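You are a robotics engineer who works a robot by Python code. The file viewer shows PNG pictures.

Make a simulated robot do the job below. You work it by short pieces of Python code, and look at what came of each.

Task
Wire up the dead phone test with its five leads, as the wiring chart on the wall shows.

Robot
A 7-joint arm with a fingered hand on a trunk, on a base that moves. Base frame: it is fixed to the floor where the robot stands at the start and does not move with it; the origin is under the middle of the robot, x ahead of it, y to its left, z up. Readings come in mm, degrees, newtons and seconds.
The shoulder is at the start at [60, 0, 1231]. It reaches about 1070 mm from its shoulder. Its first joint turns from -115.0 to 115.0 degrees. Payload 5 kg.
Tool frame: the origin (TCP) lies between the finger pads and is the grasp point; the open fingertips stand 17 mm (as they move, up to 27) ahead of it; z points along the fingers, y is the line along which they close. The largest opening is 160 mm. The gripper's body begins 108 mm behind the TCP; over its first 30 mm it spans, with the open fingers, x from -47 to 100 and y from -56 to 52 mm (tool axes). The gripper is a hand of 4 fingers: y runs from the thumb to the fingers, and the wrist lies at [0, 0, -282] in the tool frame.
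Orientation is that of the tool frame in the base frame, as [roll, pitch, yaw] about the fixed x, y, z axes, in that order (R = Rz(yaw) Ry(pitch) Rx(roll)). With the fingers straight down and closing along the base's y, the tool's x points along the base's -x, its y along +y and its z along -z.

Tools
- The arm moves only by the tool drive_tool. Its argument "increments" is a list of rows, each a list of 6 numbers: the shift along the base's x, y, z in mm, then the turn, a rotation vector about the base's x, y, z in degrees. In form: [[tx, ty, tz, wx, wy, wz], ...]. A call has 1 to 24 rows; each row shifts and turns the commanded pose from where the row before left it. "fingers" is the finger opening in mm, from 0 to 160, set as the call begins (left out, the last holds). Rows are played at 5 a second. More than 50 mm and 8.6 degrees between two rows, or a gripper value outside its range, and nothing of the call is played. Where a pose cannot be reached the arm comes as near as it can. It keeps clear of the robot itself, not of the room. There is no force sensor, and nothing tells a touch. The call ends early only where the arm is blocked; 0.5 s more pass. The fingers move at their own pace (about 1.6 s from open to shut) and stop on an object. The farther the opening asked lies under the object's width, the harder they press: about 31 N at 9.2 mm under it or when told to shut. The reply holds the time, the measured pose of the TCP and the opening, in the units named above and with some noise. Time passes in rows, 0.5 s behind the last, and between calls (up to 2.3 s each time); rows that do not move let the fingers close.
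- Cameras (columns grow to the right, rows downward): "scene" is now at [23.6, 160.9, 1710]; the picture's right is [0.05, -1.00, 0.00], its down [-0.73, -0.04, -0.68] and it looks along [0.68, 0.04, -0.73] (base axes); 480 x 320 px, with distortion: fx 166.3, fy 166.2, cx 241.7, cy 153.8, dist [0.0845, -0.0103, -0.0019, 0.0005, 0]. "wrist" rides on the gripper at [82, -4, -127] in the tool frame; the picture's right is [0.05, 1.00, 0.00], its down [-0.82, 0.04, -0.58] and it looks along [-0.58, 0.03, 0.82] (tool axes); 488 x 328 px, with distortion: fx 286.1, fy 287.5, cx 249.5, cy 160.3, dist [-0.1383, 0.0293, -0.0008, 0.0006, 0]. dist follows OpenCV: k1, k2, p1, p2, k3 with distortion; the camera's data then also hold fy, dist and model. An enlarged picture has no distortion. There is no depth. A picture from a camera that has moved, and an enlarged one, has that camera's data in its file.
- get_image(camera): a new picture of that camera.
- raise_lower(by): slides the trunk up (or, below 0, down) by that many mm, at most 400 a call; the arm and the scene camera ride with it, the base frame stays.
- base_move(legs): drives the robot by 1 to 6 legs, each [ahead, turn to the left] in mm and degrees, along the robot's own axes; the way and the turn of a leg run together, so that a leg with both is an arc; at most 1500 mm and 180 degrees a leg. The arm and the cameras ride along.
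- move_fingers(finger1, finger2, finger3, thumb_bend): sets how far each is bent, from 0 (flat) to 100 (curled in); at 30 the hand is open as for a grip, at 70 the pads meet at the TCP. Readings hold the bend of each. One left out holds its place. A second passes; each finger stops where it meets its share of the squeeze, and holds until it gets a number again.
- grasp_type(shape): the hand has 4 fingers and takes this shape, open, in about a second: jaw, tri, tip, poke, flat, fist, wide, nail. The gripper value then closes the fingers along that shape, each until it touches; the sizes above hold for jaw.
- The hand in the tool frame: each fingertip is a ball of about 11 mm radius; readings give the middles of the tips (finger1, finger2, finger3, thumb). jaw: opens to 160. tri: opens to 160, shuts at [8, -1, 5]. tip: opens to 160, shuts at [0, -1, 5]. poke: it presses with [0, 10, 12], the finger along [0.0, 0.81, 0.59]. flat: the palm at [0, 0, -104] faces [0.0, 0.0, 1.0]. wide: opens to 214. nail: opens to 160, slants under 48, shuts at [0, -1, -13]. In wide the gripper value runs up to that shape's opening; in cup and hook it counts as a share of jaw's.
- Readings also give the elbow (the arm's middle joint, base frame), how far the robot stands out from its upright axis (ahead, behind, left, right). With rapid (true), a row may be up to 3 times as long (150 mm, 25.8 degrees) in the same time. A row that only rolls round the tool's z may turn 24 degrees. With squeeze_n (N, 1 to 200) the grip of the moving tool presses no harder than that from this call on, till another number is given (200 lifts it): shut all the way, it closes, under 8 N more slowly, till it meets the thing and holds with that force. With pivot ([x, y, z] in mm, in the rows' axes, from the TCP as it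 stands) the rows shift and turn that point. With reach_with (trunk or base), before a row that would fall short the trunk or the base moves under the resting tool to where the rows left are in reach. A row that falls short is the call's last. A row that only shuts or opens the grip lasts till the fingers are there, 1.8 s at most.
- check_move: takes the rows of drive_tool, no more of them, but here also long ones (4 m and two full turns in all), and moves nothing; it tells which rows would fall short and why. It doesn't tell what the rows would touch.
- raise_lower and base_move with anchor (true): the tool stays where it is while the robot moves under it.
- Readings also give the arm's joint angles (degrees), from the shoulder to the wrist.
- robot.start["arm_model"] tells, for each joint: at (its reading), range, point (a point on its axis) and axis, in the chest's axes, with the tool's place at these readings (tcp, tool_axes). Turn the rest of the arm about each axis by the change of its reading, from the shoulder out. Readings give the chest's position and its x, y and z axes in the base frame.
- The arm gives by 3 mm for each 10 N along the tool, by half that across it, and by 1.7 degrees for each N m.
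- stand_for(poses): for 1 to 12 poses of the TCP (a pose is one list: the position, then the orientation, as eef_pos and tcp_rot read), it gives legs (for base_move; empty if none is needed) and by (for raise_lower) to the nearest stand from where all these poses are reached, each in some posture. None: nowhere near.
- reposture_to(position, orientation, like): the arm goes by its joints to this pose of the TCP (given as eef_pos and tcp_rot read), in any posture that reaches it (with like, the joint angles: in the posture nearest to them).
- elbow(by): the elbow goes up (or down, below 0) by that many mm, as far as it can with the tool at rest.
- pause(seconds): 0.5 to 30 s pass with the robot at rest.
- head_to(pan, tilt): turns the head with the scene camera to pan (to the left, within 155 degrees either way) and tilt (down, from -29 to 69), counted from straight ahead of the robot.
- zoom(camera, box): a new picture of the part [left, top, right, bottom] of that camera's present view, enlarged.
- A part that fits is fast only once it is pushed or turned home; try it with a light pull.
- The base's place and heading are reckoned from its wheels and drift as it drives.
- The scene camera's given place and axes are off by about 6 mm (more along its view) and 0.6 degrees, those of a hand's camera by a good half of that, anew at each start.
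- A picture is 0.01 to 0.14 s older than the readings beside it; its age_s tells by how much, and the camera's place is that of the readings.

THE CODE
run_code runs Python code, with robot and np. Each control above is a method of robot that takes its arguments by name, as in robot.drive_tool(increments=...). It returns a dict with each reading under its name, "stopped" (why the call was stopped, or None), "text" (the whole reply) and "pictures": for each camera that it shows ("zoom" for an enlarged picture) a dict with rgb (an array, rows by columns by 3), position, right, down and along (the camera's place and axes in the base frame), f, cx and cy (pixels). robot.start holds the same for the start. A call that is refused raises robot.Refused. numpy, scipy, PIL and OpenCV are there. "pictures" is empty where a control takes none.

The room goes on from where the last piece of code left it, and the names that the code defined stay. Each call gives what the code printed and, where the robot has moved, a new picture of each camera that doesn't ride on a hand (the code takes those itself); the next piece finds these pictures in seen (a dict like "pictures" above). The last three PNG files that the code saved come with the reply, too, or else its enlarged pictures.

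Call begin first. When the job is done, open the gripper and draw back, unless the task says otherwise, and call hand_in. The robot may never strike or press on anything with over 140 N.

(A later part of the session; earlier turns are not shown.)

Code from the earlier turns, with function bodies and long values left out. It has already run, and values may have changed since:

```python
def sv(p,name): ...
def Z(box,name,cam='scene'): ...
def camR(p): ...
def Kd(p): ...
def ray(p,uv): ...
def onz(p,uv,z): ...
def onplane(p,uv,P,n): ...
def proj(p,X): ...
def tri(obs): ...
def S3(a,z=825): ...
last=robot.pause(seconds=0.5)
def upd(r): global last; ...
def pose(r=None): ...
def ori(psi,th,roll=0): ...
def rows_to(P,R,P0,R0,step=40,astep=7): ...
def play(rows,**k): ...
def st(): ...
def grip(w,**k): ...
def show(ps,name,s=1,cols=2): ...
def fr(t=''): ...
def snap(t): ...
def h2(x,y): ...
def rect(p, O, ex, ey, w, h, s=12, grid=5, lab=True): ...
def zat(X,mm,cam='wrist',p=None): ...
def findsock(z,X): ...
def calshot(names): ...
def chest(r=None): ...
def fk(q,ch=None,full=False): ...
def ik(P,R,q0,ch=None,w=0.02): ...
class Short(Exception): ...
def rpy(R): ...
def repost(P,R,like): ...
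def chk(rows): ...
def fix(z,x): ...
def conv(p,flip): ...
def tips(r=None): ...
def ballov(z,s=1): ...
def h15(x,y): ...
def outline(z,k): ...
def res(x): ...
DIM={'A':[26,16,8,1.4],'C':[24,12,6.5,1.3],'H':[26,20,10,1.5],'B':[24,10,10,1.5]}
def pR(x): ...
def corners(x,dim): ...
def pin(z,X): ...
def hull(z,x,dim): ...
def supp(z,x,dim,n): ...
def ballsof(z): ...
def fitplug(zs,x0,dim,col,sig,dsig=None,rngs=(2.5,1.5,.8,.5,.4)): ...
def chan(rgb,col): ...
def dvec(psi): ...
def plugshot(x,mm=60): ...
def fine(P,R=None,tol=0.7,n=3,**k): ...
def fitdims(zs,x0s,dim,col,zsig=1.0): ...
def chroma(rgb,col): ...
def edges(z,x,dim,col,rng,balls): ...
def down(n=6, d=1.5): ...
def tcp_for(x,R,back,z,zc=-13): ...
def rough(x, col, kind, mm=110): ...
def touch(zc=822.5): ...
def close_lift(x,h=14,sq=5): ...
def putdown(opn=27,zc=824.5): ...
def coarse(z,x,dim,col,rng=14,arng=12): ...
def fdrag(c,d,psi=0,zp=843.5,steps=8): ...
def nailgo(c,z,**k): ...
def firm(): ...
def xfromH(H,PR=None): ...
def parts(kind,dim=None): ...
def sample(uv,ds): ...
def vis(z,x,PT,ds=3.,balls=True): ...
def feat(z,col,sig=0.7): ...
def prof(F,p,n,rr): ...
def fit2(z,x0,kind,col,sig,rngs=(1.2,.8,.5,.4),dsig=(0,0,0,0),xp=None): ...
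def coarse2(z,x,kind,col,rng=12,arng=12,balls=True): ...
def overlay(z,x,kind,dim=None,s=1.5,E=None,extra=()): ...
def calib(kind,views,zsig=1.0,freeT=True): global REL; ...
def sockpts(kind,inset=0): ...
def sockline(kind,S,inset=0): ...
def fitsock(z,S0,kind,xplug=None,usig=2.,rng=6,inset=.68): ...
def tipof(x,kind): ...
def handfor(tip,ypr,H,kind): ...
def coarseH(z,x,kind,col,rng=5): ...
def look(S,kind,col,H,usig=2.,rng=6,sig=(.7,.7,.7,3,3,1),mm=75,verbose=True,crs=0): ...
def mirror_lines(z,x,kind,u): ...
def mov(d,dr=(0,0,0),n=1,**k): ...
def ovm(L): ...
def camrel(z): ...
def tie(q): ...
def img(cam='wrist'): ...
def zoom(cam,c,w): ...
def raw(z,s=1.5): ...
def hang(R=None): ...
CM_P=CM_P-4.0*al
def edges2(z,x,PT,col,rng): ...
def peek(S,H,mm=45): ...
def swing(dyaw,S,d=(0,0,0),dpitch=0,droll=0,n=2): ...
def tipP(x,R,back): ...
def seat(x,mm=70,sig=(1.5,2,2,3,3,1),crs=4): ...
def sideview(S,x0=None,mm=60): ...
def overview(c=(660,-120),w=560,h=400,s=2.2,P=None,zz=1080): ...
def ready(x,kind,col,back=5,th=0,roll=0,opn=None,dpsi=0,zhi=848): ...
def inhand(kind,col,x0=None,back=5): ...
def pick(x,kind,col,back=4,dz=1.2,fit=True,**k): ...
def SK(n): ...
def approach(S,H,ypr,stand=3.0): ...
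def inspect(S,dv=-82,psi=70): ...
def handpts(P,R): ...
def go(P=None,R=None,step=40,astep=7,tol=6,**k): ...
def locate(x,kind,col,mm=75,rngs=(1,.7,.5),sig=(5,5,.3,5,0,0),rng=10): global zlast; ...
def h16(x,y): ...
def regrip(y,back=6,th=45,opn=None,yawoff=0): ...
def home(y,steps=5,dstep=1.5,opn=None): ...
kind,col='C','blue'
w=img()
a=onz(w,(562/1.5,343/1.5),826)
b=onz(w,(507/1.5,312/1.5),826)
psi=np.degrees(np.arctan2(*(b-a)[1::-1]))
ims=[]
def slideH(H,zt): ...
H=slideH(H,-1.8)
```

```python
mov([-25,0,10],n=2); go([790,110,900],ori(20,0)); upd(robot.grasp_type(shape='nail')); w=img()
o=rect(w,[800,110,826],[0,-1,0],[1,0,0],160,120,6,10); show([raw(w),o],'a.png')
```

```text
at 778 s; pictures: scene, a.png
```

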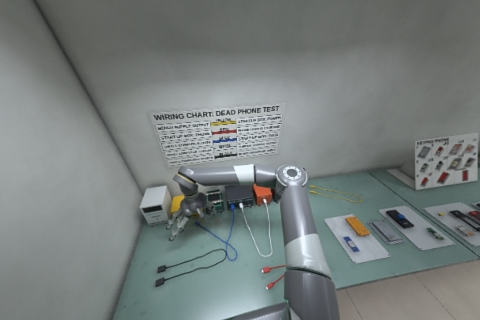

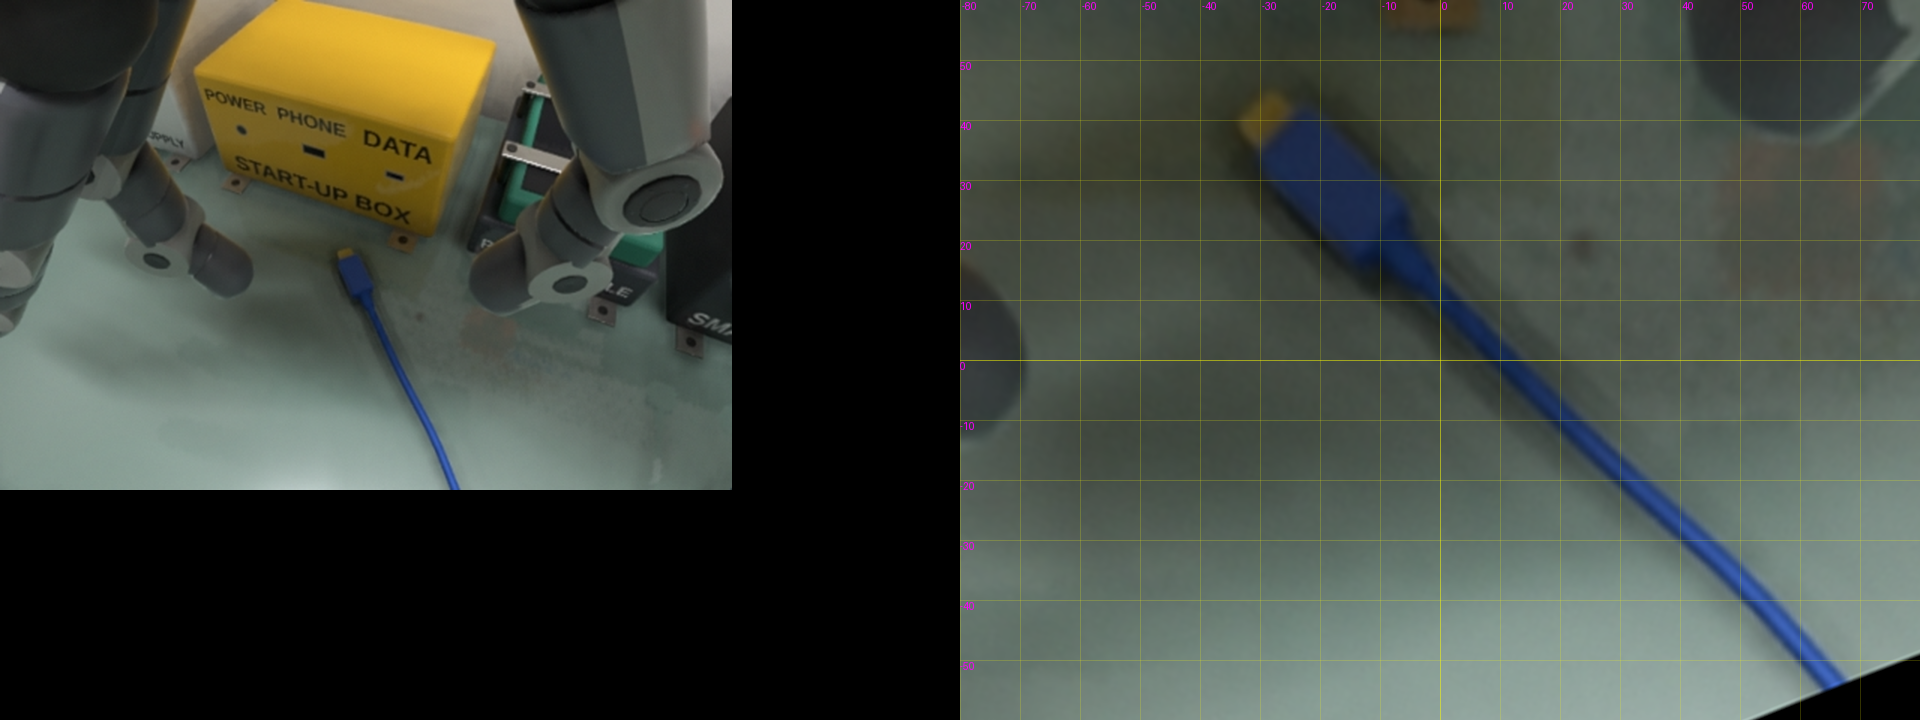

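```python
grip(23.5,squeeze_n=200)
go([803,103,860],ori(15,0)); go([803,103,834],ori(15,0)); x,rms,o=locate(np.array([820,119,0,46,0,0.]),'C','blue'); print(x,rms)
c=x[:3]-dvec(x[3])*20; d=c-pose()[0]; d[2]=0; mov(d+[-2,2,0]); touch(822.3); a=raw(img())
mov([-32,28,0],n=8); b=raw(img()); mov([0,0,14],n=2)
w=img(); o2=rect(w,[790,140,826],[0,-1,0],[1,0,0],120,80,6,10); show([o,a,b,o2],'a.png')
```

```text
[817.95 119.71 827.76  44.84   0.     0.  ] 0.032190795220074654
touch z 823.4 roll -0.0
at 788 s; pictures: scene, a.png
```

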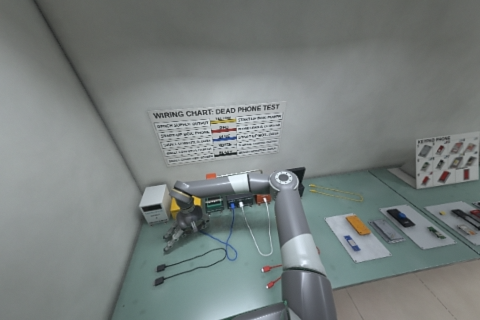

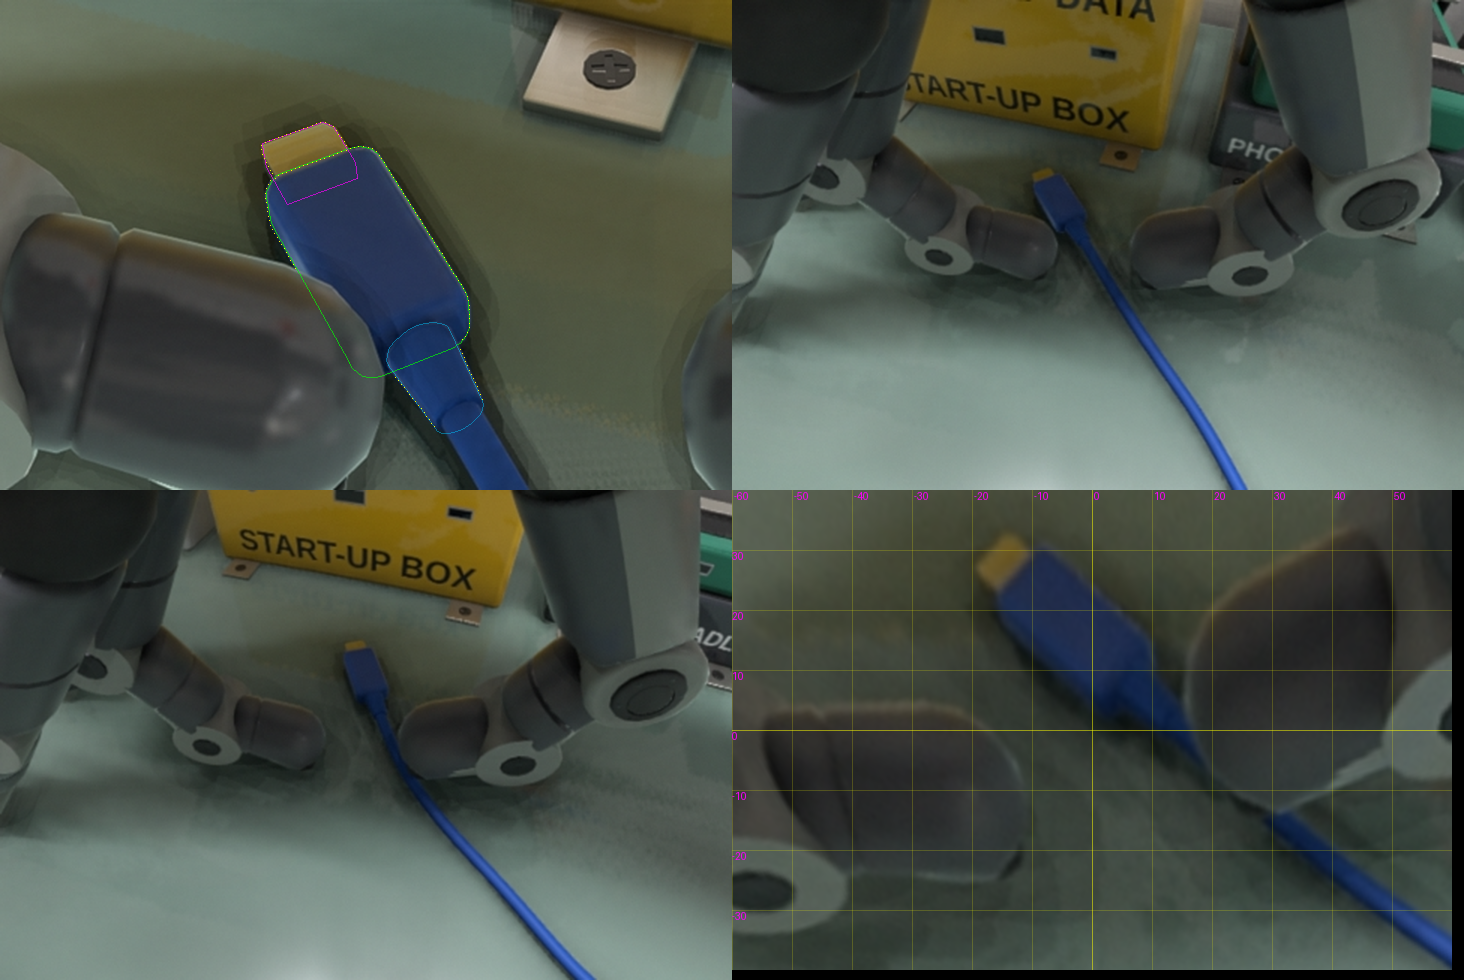

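```python
def sep():
    f=np.array(last['fingertips']); return 'sep %.1f dz %.1f'%(f[1,1]-f[3,1],f[3,2]-f[1,2])
def pick2(x,kind,col,back=4.5,dz=0.5,sq=9,**k):
    x,o=ready(x,kind,col,back=back,**k)
    touch(x[2]-DIM[kind][2]/2+dz); g0=plugshot(x,70)
    x,g1,g2=close_lift(x,h=12)
    if last['width']<(DIM[kind][1]-11.5): show([o,raw(g0),raw(g1),raw(g2)],'a.png'); raise Short('missed')
    mov([0,0,8]); xh,H,o0,_=inhand(kind,col,back=back); print(sep())
    if sq>5: grip(0,squeeze_n=sq); upd(robot.pause(seconds=0.5))
    upd(robot.move_fingers(finger1=0,finger3=0)); upd(robot.pause(seconds=1)); fr()
    xh,H,o1,_=inhand(kind,col,xfromH(H)); print(sep())
    show([o,raw(g1),o0,o1],'a.png'); return H
H=pick2(np.array([797,134,0,43,0,0.]),'C','blue',back=5,dz=0.5,sq=9,dpsi=-8)
ims=[]
for i in range(2):
    upd(robot.pause(seconds=4)); xh,H,o1,_=inhand(kind,col,xfromH(H)); print(sep()); ims.append(o1)
show(ims,'b.png')
```

```text
loc [797.43 133.45 825.46  47.32   0.     0.  ] 0.03753610224783591
loc [796.56 133.14 825.5   47.86   0.     0.  ] 0.05107719937608543 off [-0.06 -0.25]
touch z 824.2 roll 0.1
shut nail 4.3 [[30.3, 105.2, -1.6], [-0.3, 11.5, -12.3], [-29.7, 108.0, -1.3], [-0.1, -17.3, -13.9]] [19.0, 74.0, 14.0, 59.0]
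lift nail 4.3 [[30.1, 100.3, 1.8], [-0.3, 11.5, -12.3], [-30.0, 105.9, -0.4], [-0.1, -17.3, -13.9]] [23.0, 74.0, 16.0, 59.0]
in hand rear [ 5.34 -2.02 -1.58] tip [-26.64  -1.83  -1.9 ] yaw,pitch,roll [0.35 0.56 0.43] rms 0.020
sep 28.8 dz -1.6
 fingers 116.6 [[29.5, 110.6, -4.8], [0.4, 10.4, -11.9], [-31.0, 106.3, 0.0], [-0.5, -16.7, -12.9]] [14.0, 74.0, 17.0, 59.0]
in hand rear [ 4.87 -2.3  -0.46] tip [-27.1   -2.12  -1.09] yaw,pitch,roll [0.32 1.14 3.27] rms 0.014
sep 27.1 dz -1.0
in hand rear [ 4.66 -2.3  -0.17] tip [-27.31  -2.12  -0.88] yaw,pitch,roll [0.32 1.27 4.47] rms 0.021
sep 27.1 dz -1.0
in hand rear [ 4.58 -2.29 -0.02] tip [-27.39  -2.1   -0.79] yaw,pitch,roll [0.33 1.38 4.78] rms 0.019
sep 27.1 dz -1.0
at 806 s; pictures: scene, a.png, b.png
```

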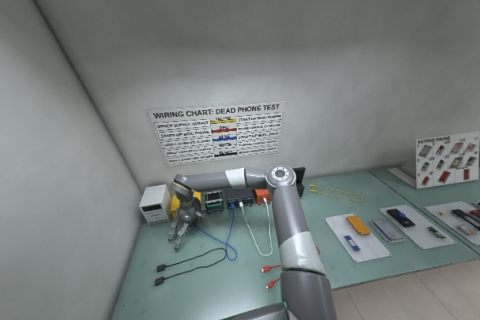

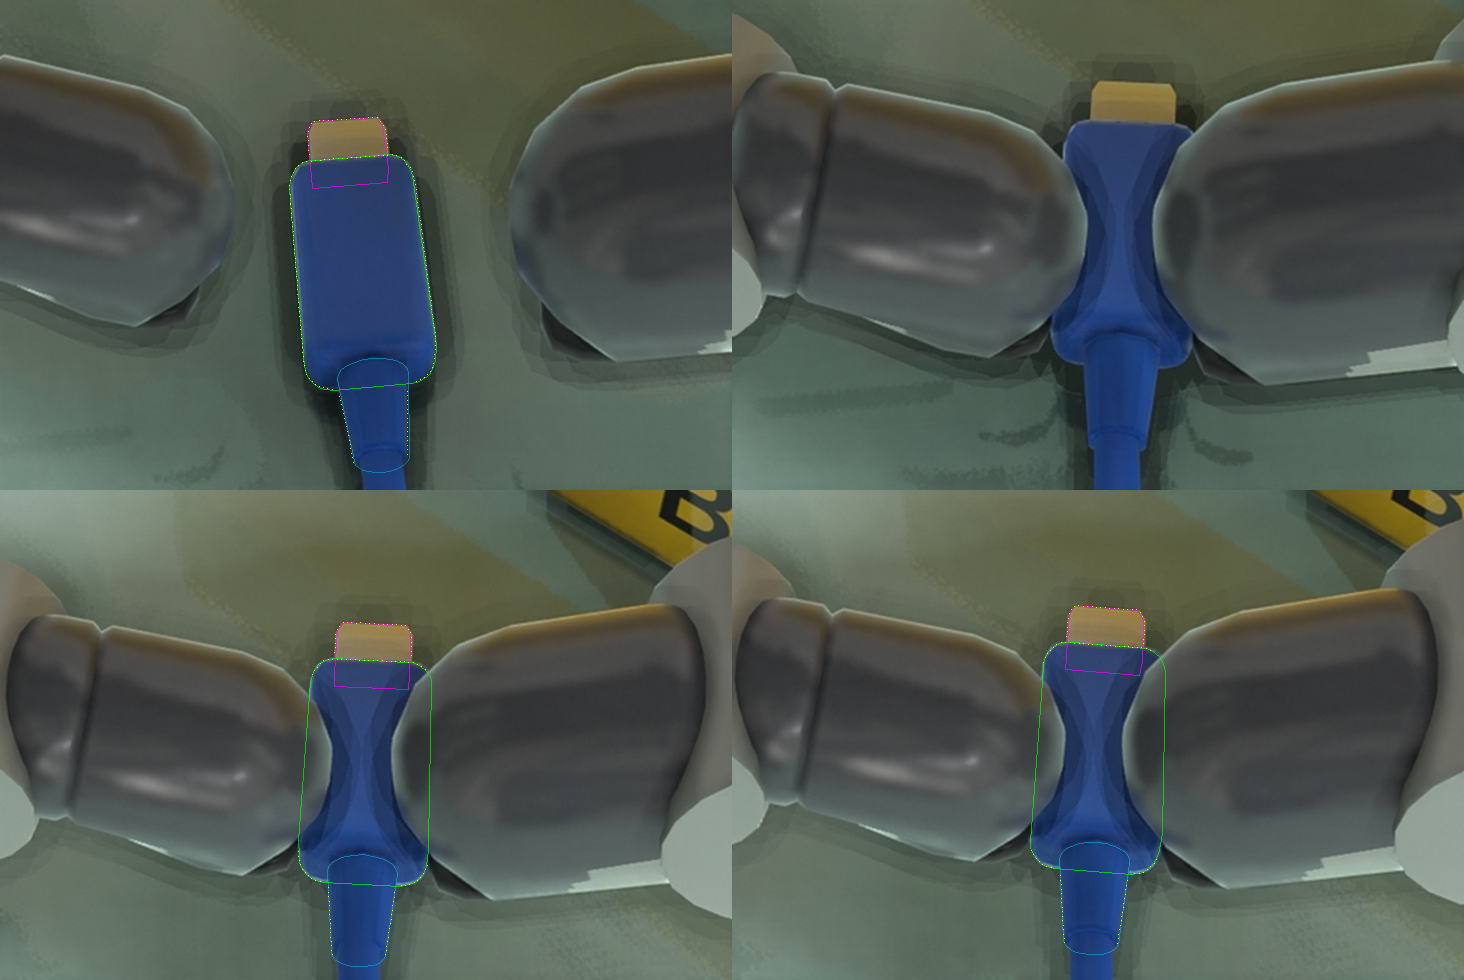

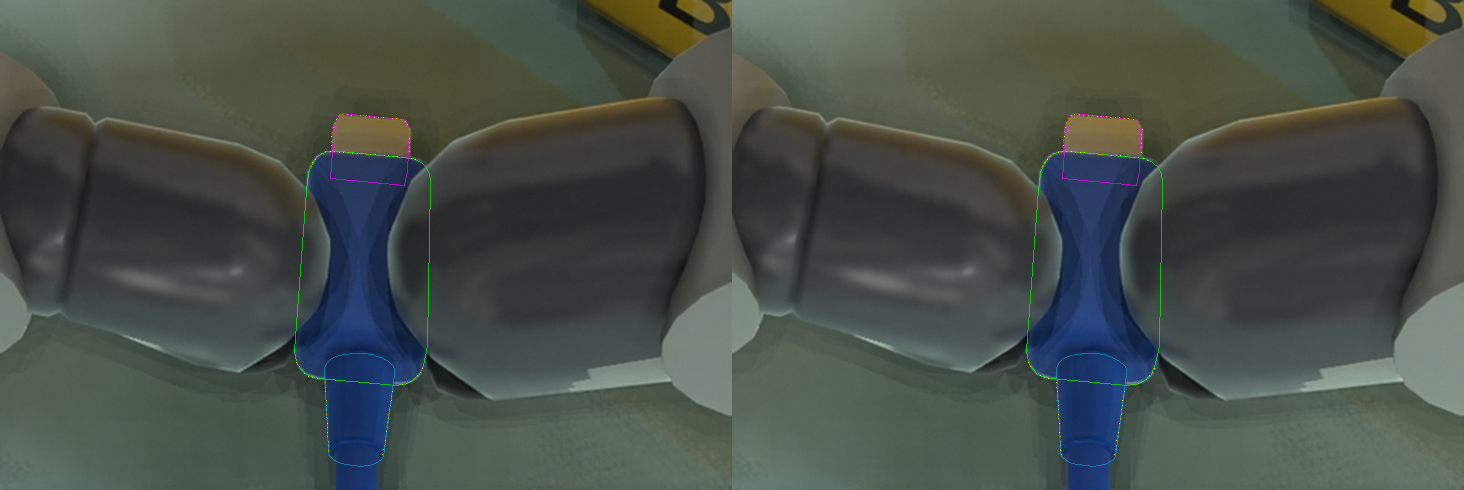

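```python
fr()
if min(last['fingertips'][0][1],last['fingertips'][2][1])<122:
    upd(robot.move_fingers(finger1=0,finger3=0)); upd(robot.pause(seconds=1)); fr()
go([790,128,866],ori(25,0),step=10,astep=4); go([785,120,870],ori(8,0),step=10,astep=4)
xh,H,o1,_=inhand(kind,col,xfromH(H)); print(sep()); show([o1],'b.png')
assert last['fingertips'][1][1]-last['fingertips'][3][1]>25.5
L=approach(np.array([868.5,124.2,869.2]),H,[6.5,0,0],stand=3.0); print(tips())
```

```text
fingers 116.6 [[29.5, 110.6, -4.8], [0.4, 10.4, -11.9], [-31.0, 106.3, 0.0], [-0.5, -16.7, -12.9]] [14.0, 74.0, 17.0, 59.0]
 fingers 128.9 [[30.3, 124.0, -15.5], [0.4, 10.4, -11.9], [-29.8, 112.6, -5.5], [-0.5, -16.7, -12.9]] [3.0, 74.0, 10.0, 59.0]
in hand rear [ 4.13 -2.3   0.39] tip [-27.84  -2.15  -0.22] yaw,pitch,roll [0.26 1.1  4.58] rms 0.020
sep 27.1 dz -1.0
TCP [829.55 123.36 868.9 ] sock [868.52 125.52 868.21] n 144 tip-sock [-11.24  -1.18   0.74] ypr [ 6.71 -0.42  0.07] tip in hand [-27.67  -2.1   -0.37] rms 0.014 0.041
TCP [834.7  122.38 867.7 ] sock [869.63 124.18 868.28] n 144 tip-sock [-7.36 -0.87 -0.31] ypr [ 6.6  -0.57  0.08] tip in hand [-27.49  -2.16  -0.58] rms 0.019 0.038
TCP [839.6  122.86 868.8 ] sock [868.94 123.95 869.3 ] n 102 tip-sock [-2.06 -0.16 -0.07] ypr [ 6.66 -0.94  0.24] tip in hand [-27.2   -2.14  -0.78] rms 0.017 0.031
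[ 6.3 -1.1 -4.6]
[[795.9  243.64 874.89]
 [838.18 134.09 879.83]
 [856.79 238.12 864.68]
 [842.09 107.43 882.99]]
at 814 s; pictures: scene, b.png, a.png
```

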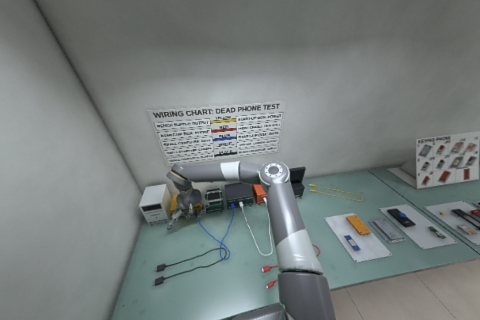

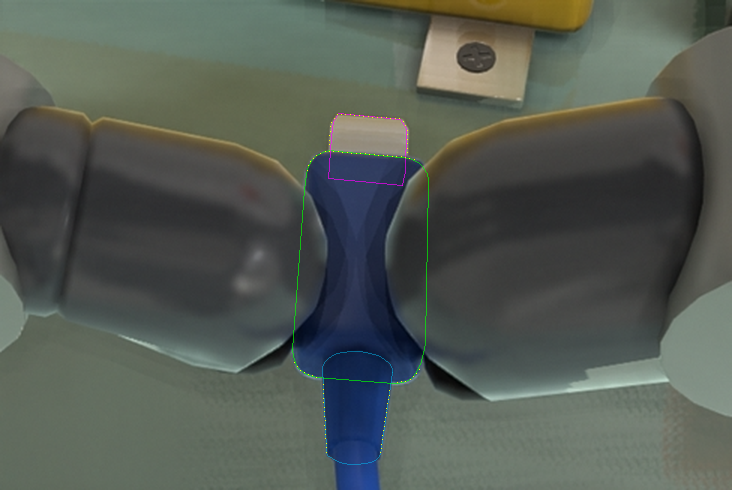

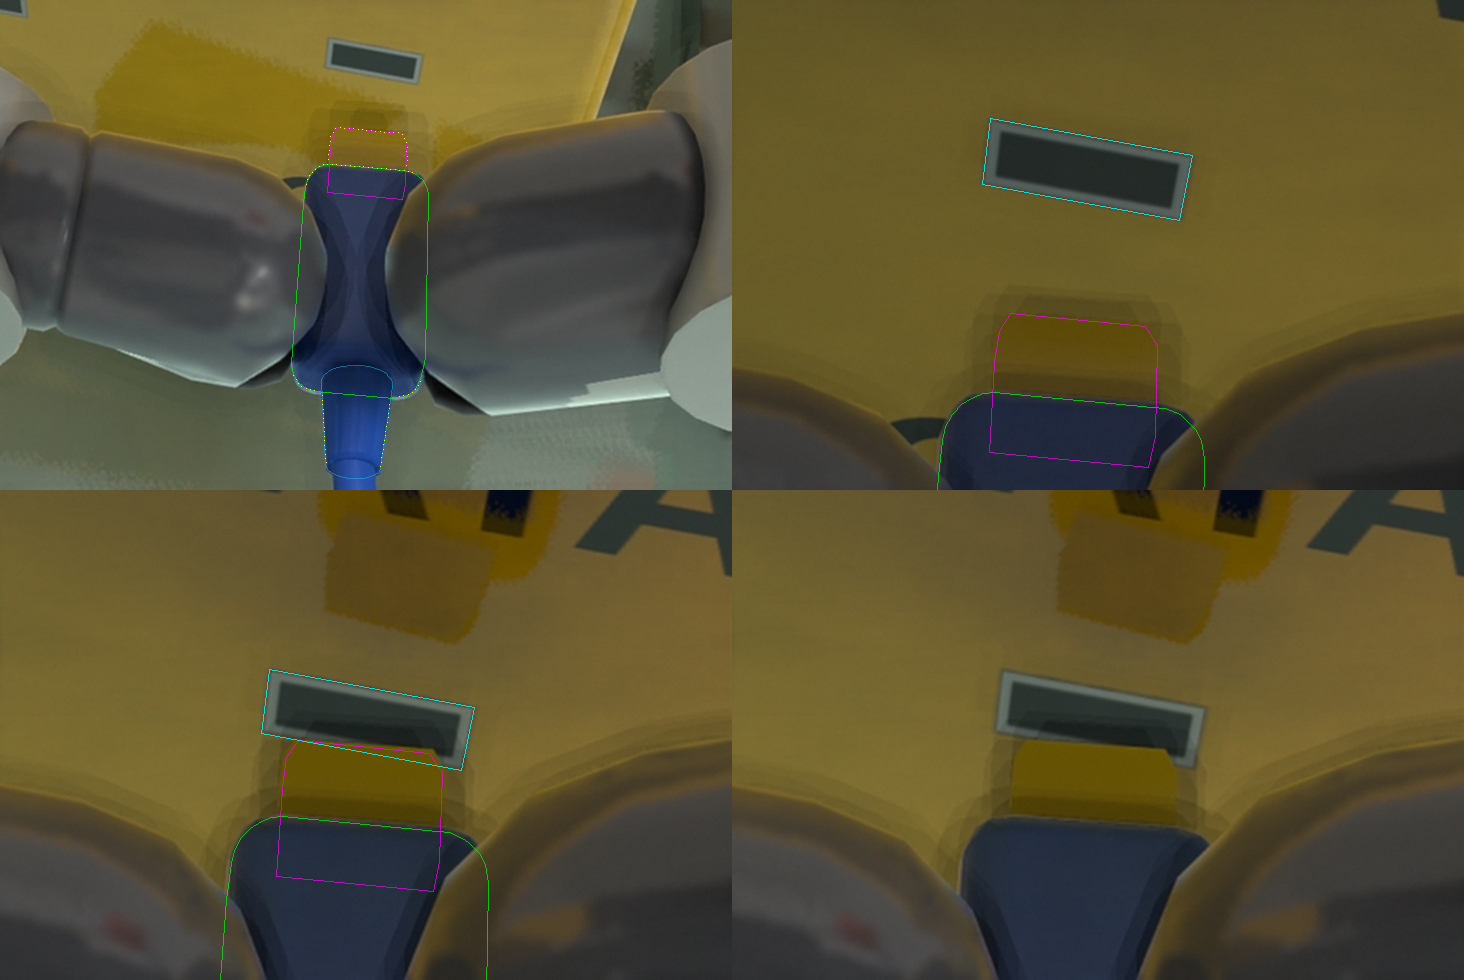

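```python
S=L['S']; H=slideH(L['H'],-3.0); print(H[0])
swing(3.0,tipof(xfromH(H),kind),d=[0,0.1,-2.5],dpitch=3,droll=2)
for i in range(2):
    if last['fingertips'][2][1]<123: upd(robot.move_fingers(finger3=0)); fr()
def mlook(S,H,mm=38):
    x0=xfromH(H); z2=zat(.5*(S+tipof(x0,kind)),mm); x2=xfromH(H,z2['pose'])
    S2,r2,n=fitsock(z2,S,kind,x2,.3,3); print('TCP',pose()[0],'hand',hang(),'sock',S2,n,'tip-sock (fixed H)',tipof(x2,kind)-S2,'ypr',x2[3:],'f3',tips()[2])
    return S2,z2,[overlay(z2,x2,kind,extra=[sockline(kind,S2)]+mirror_lines(z2,x2,kind,S2[0])),raw(z2)]
S,z2,o=mlook(S,H); show(o,'a.png')
```

```text
[ 6.37 -2.36 -2.96]
 fingers 129.7 [[30.3, 124.2, -13.9], [0.4, 10.4, -11.9], [-29.7, 111.5, -4.4], [-0.5, -16.7, -12.9]] [1.0, 74.0, 13.0, 59.0]
 fingers 129.6 [[30.3, 124.2, -13.9], [0.4, 10.4, -11.9], [-29.6, 115.2, -7.5], [-0.5, -16.7, -12.9]] [1.0, 74.0, 9.0, 59.0]
TCP [839.86 122.35 864.6 ] hand [ 9.   2.4 -2.9] sock [869.01 123.47 868.38] 130 tip-sock (fixed H) [-3.7   0.89  0.46] ypr [9.36 2.57 1.92] f3 [850.94 240.98 867.5 ]
at 817 s; pictures: scene, a.png
```

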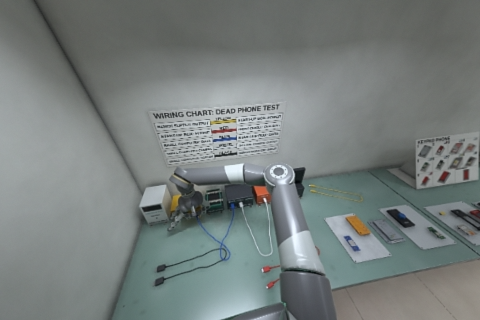

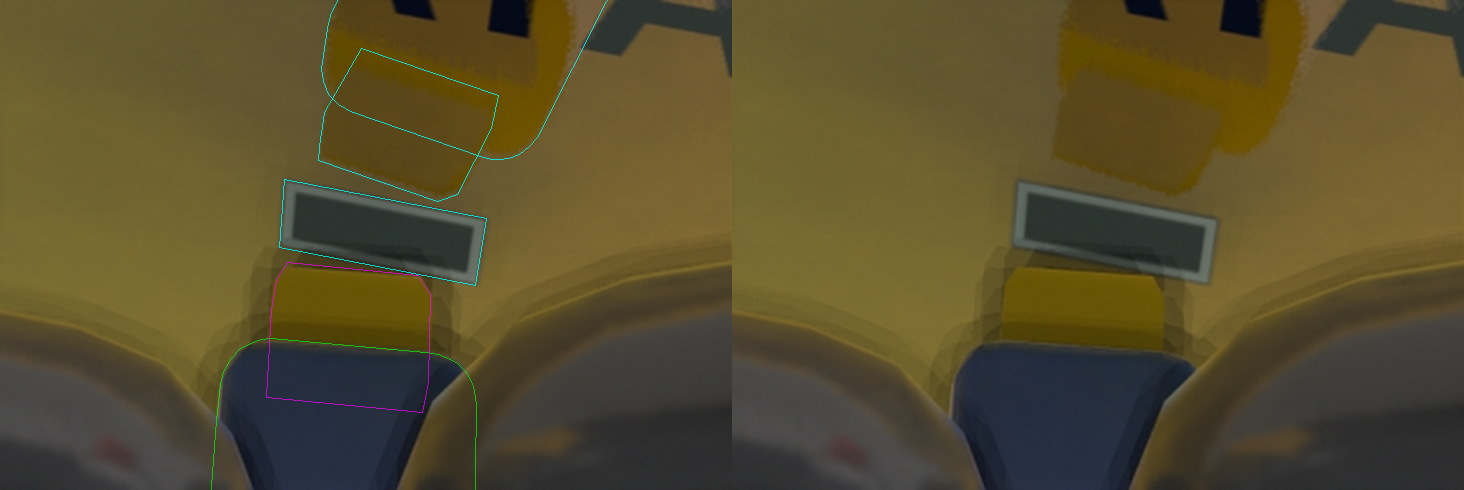

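```python
upd(robot.move_fingers(finger3=0)); fr()
mov([2.2,-0.85,-0.2]); S,z2,o=mlook(S,H); show(o,'a.png')
```

```text
fingers 129.6 [[30.3, 124.2, -13.9], [0.4, 10.4, -11.9], [-29.7, 111.6, -4.4], [-0.5, -16.7, -12.9]] [1.0, 74.0, 12.0, 59.0]
TCP [843.88 120.49 864.3 ] hand [ 9.   2.4 -2.9] sock [869.65 123.47 869.2 ] 91 tip-sock (fixed H) [-0.33 -0.98 -0.66] ypr [9.36 2.57 1.92] f3 [856.61 236.24 865.4 ]
at 818 s; pictures: scene, a.png
```

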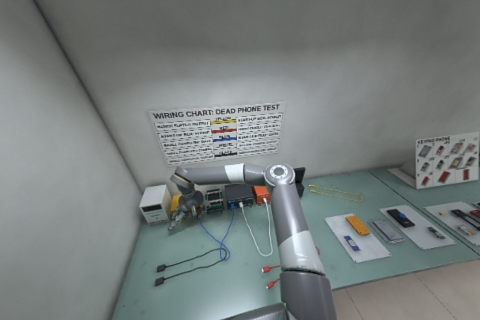

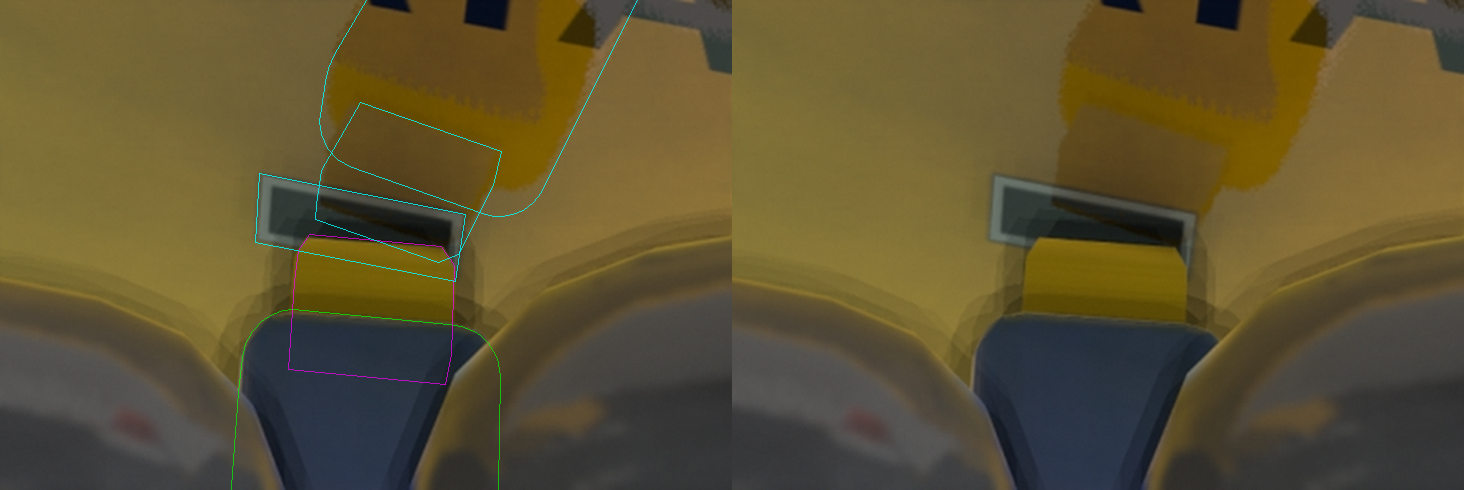

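```python
mov([0,0.7,0.4]); S,z2,o=mlook(S,H); show(o,'a.png')
```

```text
TCP [842.17 122.32 864.3 ] hand [ 9.   2.4 -2.9] sock [868.32 124.45 868.  ] 92 tip-sock (fixed H) [-0.71 -0.13  0.54] ypr [9.36 2.57 1.92] f3 [854.9  238.08 865.4 ]
at 819 s; pictures: scene, a.png
```

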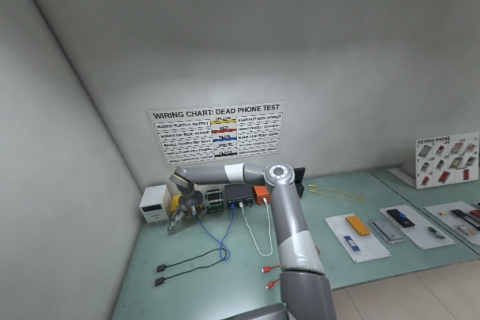

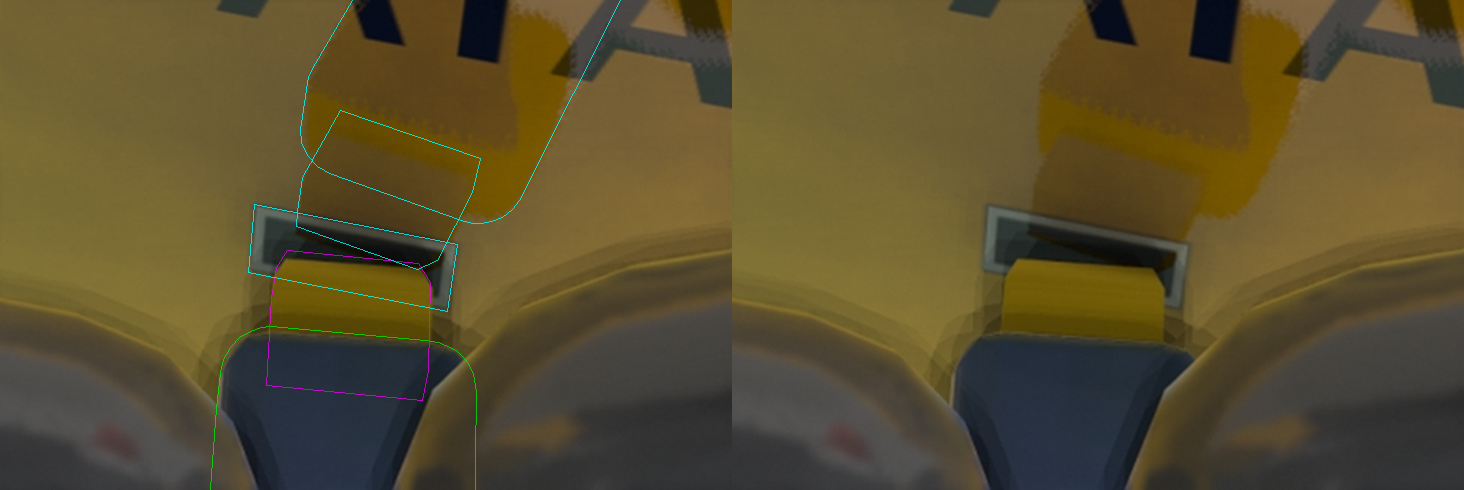

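```python
ims=[]
for d in ([1.3,0.15,0.15],[1.3,0.1,0],[1.3,0.1,0],[1.3,0.1,0]):
    mov(d); S_,z2,o=mlook(S,H); ims.append(o[1])
show(ims,'a.png'); fr()
```

```text
TCP [843.62 121.31 864.5 ] hand [ 9.   2.4 -2.9] sock [868.68 123.02 868.95] 97 tip-sock (fixed H) [ 0.39  0.3  -0.21] ypr [9.36 2.57 1.92] f3 [856.35 237.06 865.6 ]
TCP [844.95 121.5  864.6 ] hand [ 9.   2.4 -2.9] sock [868.94 122.65 868.83] 54 tip-sock (fixed H) [1.46 0.86 0.01] ypr [9.36 2.57 1.92] f3 [857.68 237.26 865.7 ]
TCP [845.49 121.54 864.5 ] hand [ 9.1  2.3 -2.9] sock [868.77 122.89 869.03] 46 tip-sock (fixed H) [ 2.17  0.7  -0.34] ypr [9.46 2.47 1.92] f3 [858.02 237.31 865.55]
TCP [846.15 124.16 864.3 ] hand [ 9.2  2.3 -3. ] sock [868.28 125.18 867.97] 27 tip-sock (fixed H) [3.32 1.08 0.53] ypr [9.56 2.47 1.82] f3 [857.75 239.69 864.33]
 fingers 129.7 [[30.3, 124.2, -13.9], [0.4, 10.4, -11.9], [-29.9, 112.1, -4.7], [-0.5, -16.7, -12.9]] [1.0, 74.0, 12.0, 59.0]
at 821 s; pictures: scene, a.png
```

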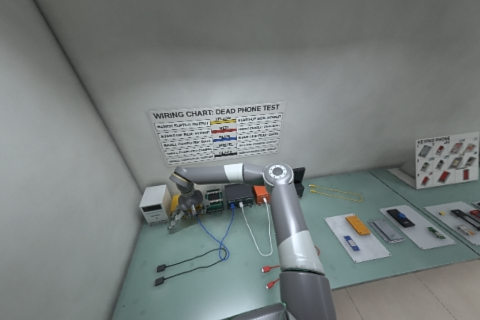

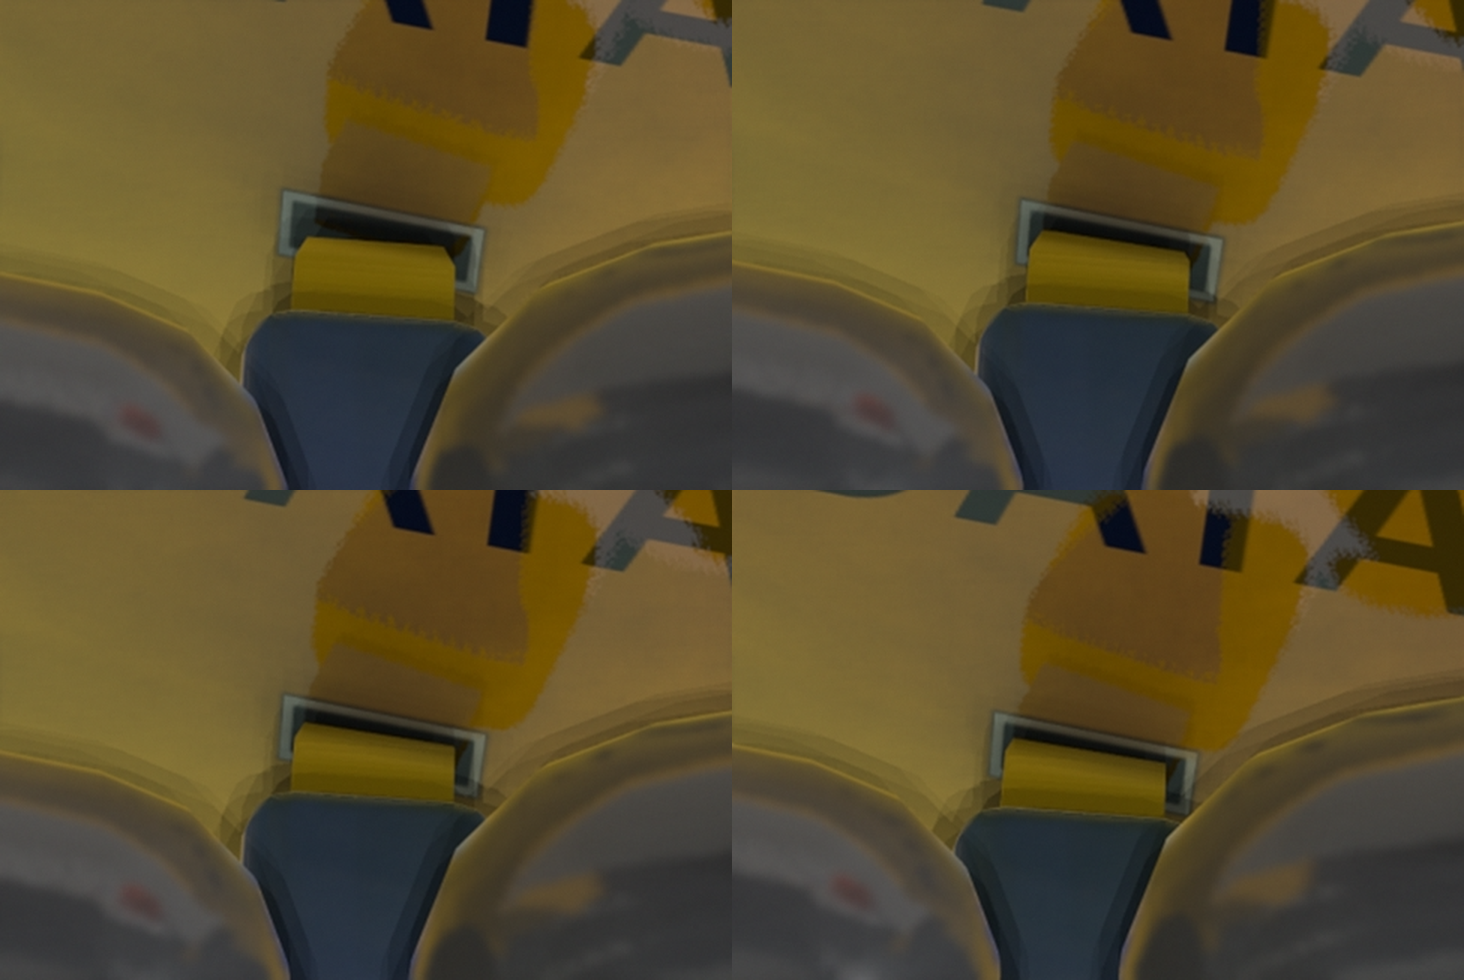

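```python
ims=[]
for d in ([0,1.3,0],[0.3,1.3,0]):
    mov(d); S_,z2,o=mlook(S,H,60); ims.append(o[1])
show(ims,'a.png'); fr()
```

```text
TCP [847.92 124.1  864.4 ] hand [ 9.   2.3 -2.9] sock [868.4  124.49 870.23] 31 tip-sock (fixed H) [ 4.98  1.61 -1.63] ypr [9.36 2.47 1.92] f3 [858.7  246.57 869.97]
TCP [848.4  123.94 864.8 ] hand [ 8.9  2.3 -3. ] sock [868.32 123.64 869.83] 22 tip-sock (fixed H) [ 5.53  2.27 -0.83] ypr [9.26 2.47 1.82] f3 [859.36 247.82 870.4 ]
 fingers 130.2 [[30.3, 124.2, -13.9], [0.4, 10.4, -11.9], [-30.2, 120.3, -10.7], [0.2, -18.5, -13.2]] [1.0, 74.0, 6.0, 59.0]
at 822 s; pictures: scene, a.png
```

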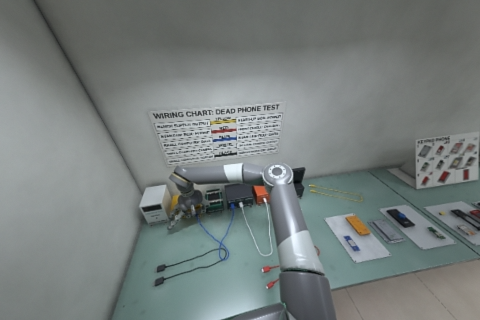

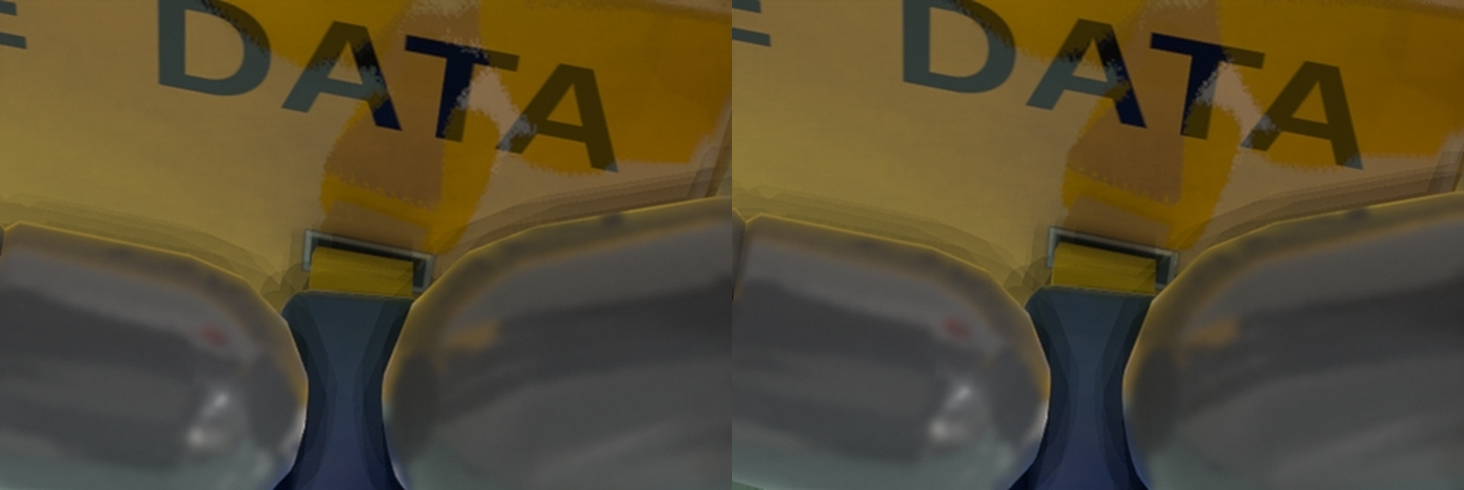

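```python
x0=np.r_[S-[DIM['C'][0]+4.3,3,0],7,0,0]
z=zat(S-[16,0,0],60); 
y,o=seat(x0,mm=60,sig=(1.5,2,2,4,4,3),crs=2); print('front',y[:3]+pR(y)[:,0]*DIM['C'][0],S)
g=(np.clip(z['rgb']/255.,0,1)**0.6*255).astype(np.uint8); show([o,raw(dict(rgb=g))],'a.png')
```

```text
plug [840.39 119.96 867.13   7.72  -1.2    1.54] rms 0.017 balls mid in plug frame [ 7.51 -0.25 10.56]
front [865.35 123.35 866.6 ] [868.32 124.45 868.  ]
at 822 s; pictures: a.png
```

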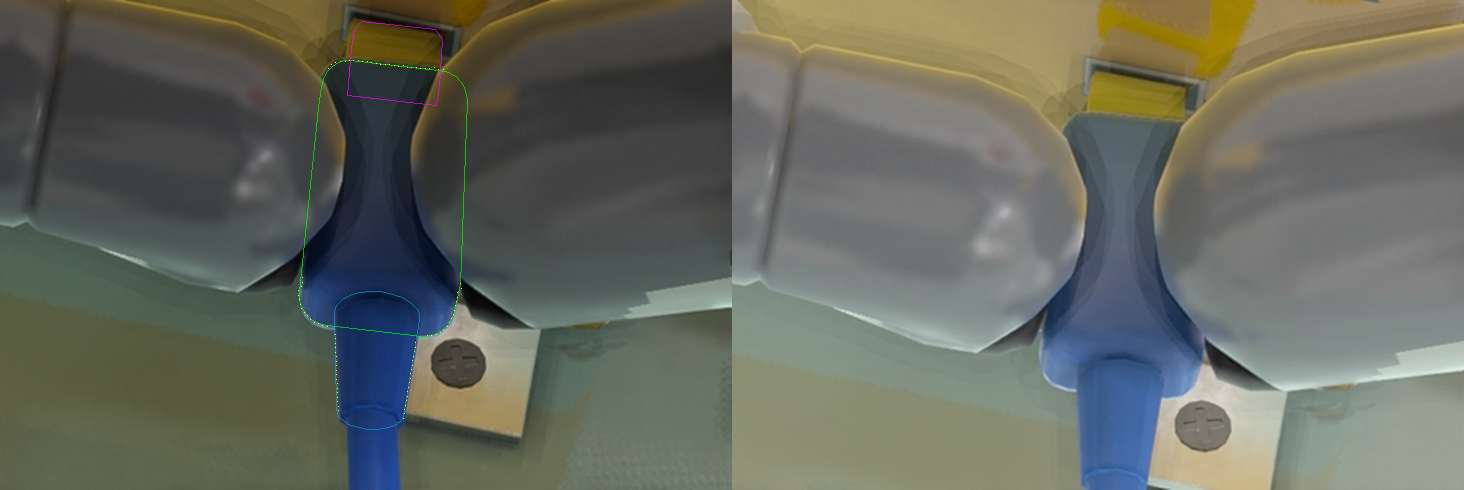

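```python
mov([-0.3,1.0,0],squeeze_n=200); fr(); upd(robot.pause(seconds=0.6)); fr()
y,o=seat(y,mm=60,sig=(1.5,2,2,4,4,3),crs=2); print('front',y[:3]+pR(y)[:,0]*DIM['C'][0],S,pose()[0],hang())
def gam(z,g=0.6,s=1.5): return raw(dict(rgb=(np.clip(z['rgb']/255.,0,1)**g*255).astype(np.uint8)),s)
show([o,gam(zat(S-[12,0,0],55))],'a.png')
```

```text
fingers 130.9 [[29.4, 124.9, -14.6], [-0.1, 9.2, -11.9], [-29.3, 126.0, -16.2], [0.3, -17.7, -12.0]] [1.0, 74.0, 0.0, 59.0]
 fingers 130.7 [[29.4, 124.9, -14.6], [-0.1, 9.2, -11.9], [-29.3, 126.0, -16.2], [0.3, -17.7, -12.0]] [1.0, 74.0, 0.0, 59.0]
plug [839.79 119.41 866.75   8.22  -1.4    3.59] rms 0.011 balls mid in plug frame [ 7.64  0.31 10.08]
front [864.72 123.01 866.14] [868.32 124.45 868.  ] [847.64 123.88 864.5 ] [ 8.9  2.2 -3. ]
at 823 s; pictures: scene, a.png
```

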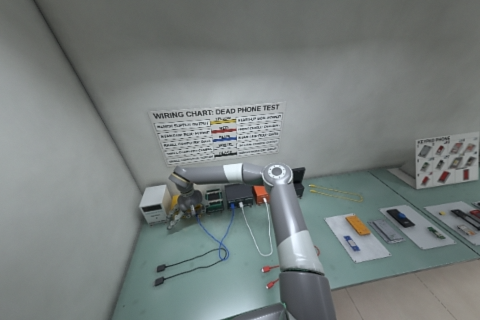

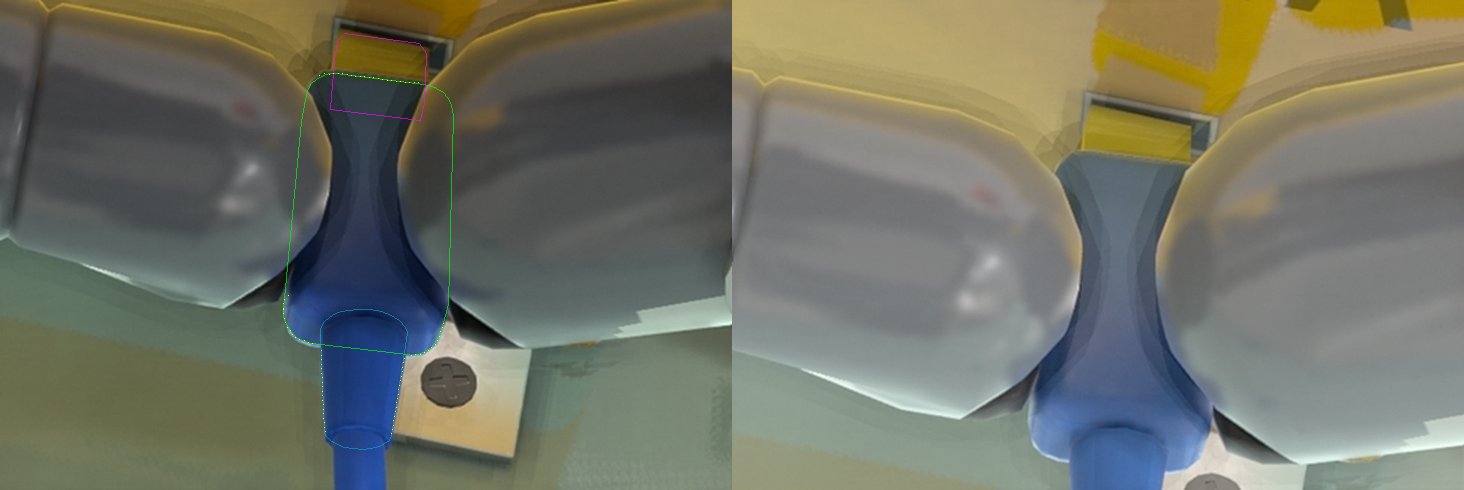

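```python
ims=[]
for d in ([0.5,-1.5,0],[1.3,-1.0,0.3],[1.3,0,0],[1.3,0,0]):
    mov(d); print(pose()[0],hang(),sep()); ims.append(gam(zat(S-[8,0,0],45)))
show(ims,'a.png')
```

```text
[847.67 123.66 864.4 ] [ 9.   2.3 -2.9] sep 26.9 dz -0.1
[849.66 123.63 865.2 ] [ 9.1  2.3 -3. ] sep 28.6 dz -0.4
[849.85 123.56 865.1 ] [ 9.2  2.3 -3. ] sep 28.6 dz -0.4
[850.2  124.92 864.5 ] [ 9.3  2.3 -3. ] sep 28.1 dz -0.1
at 826 s; pictures: scene, a.png
```

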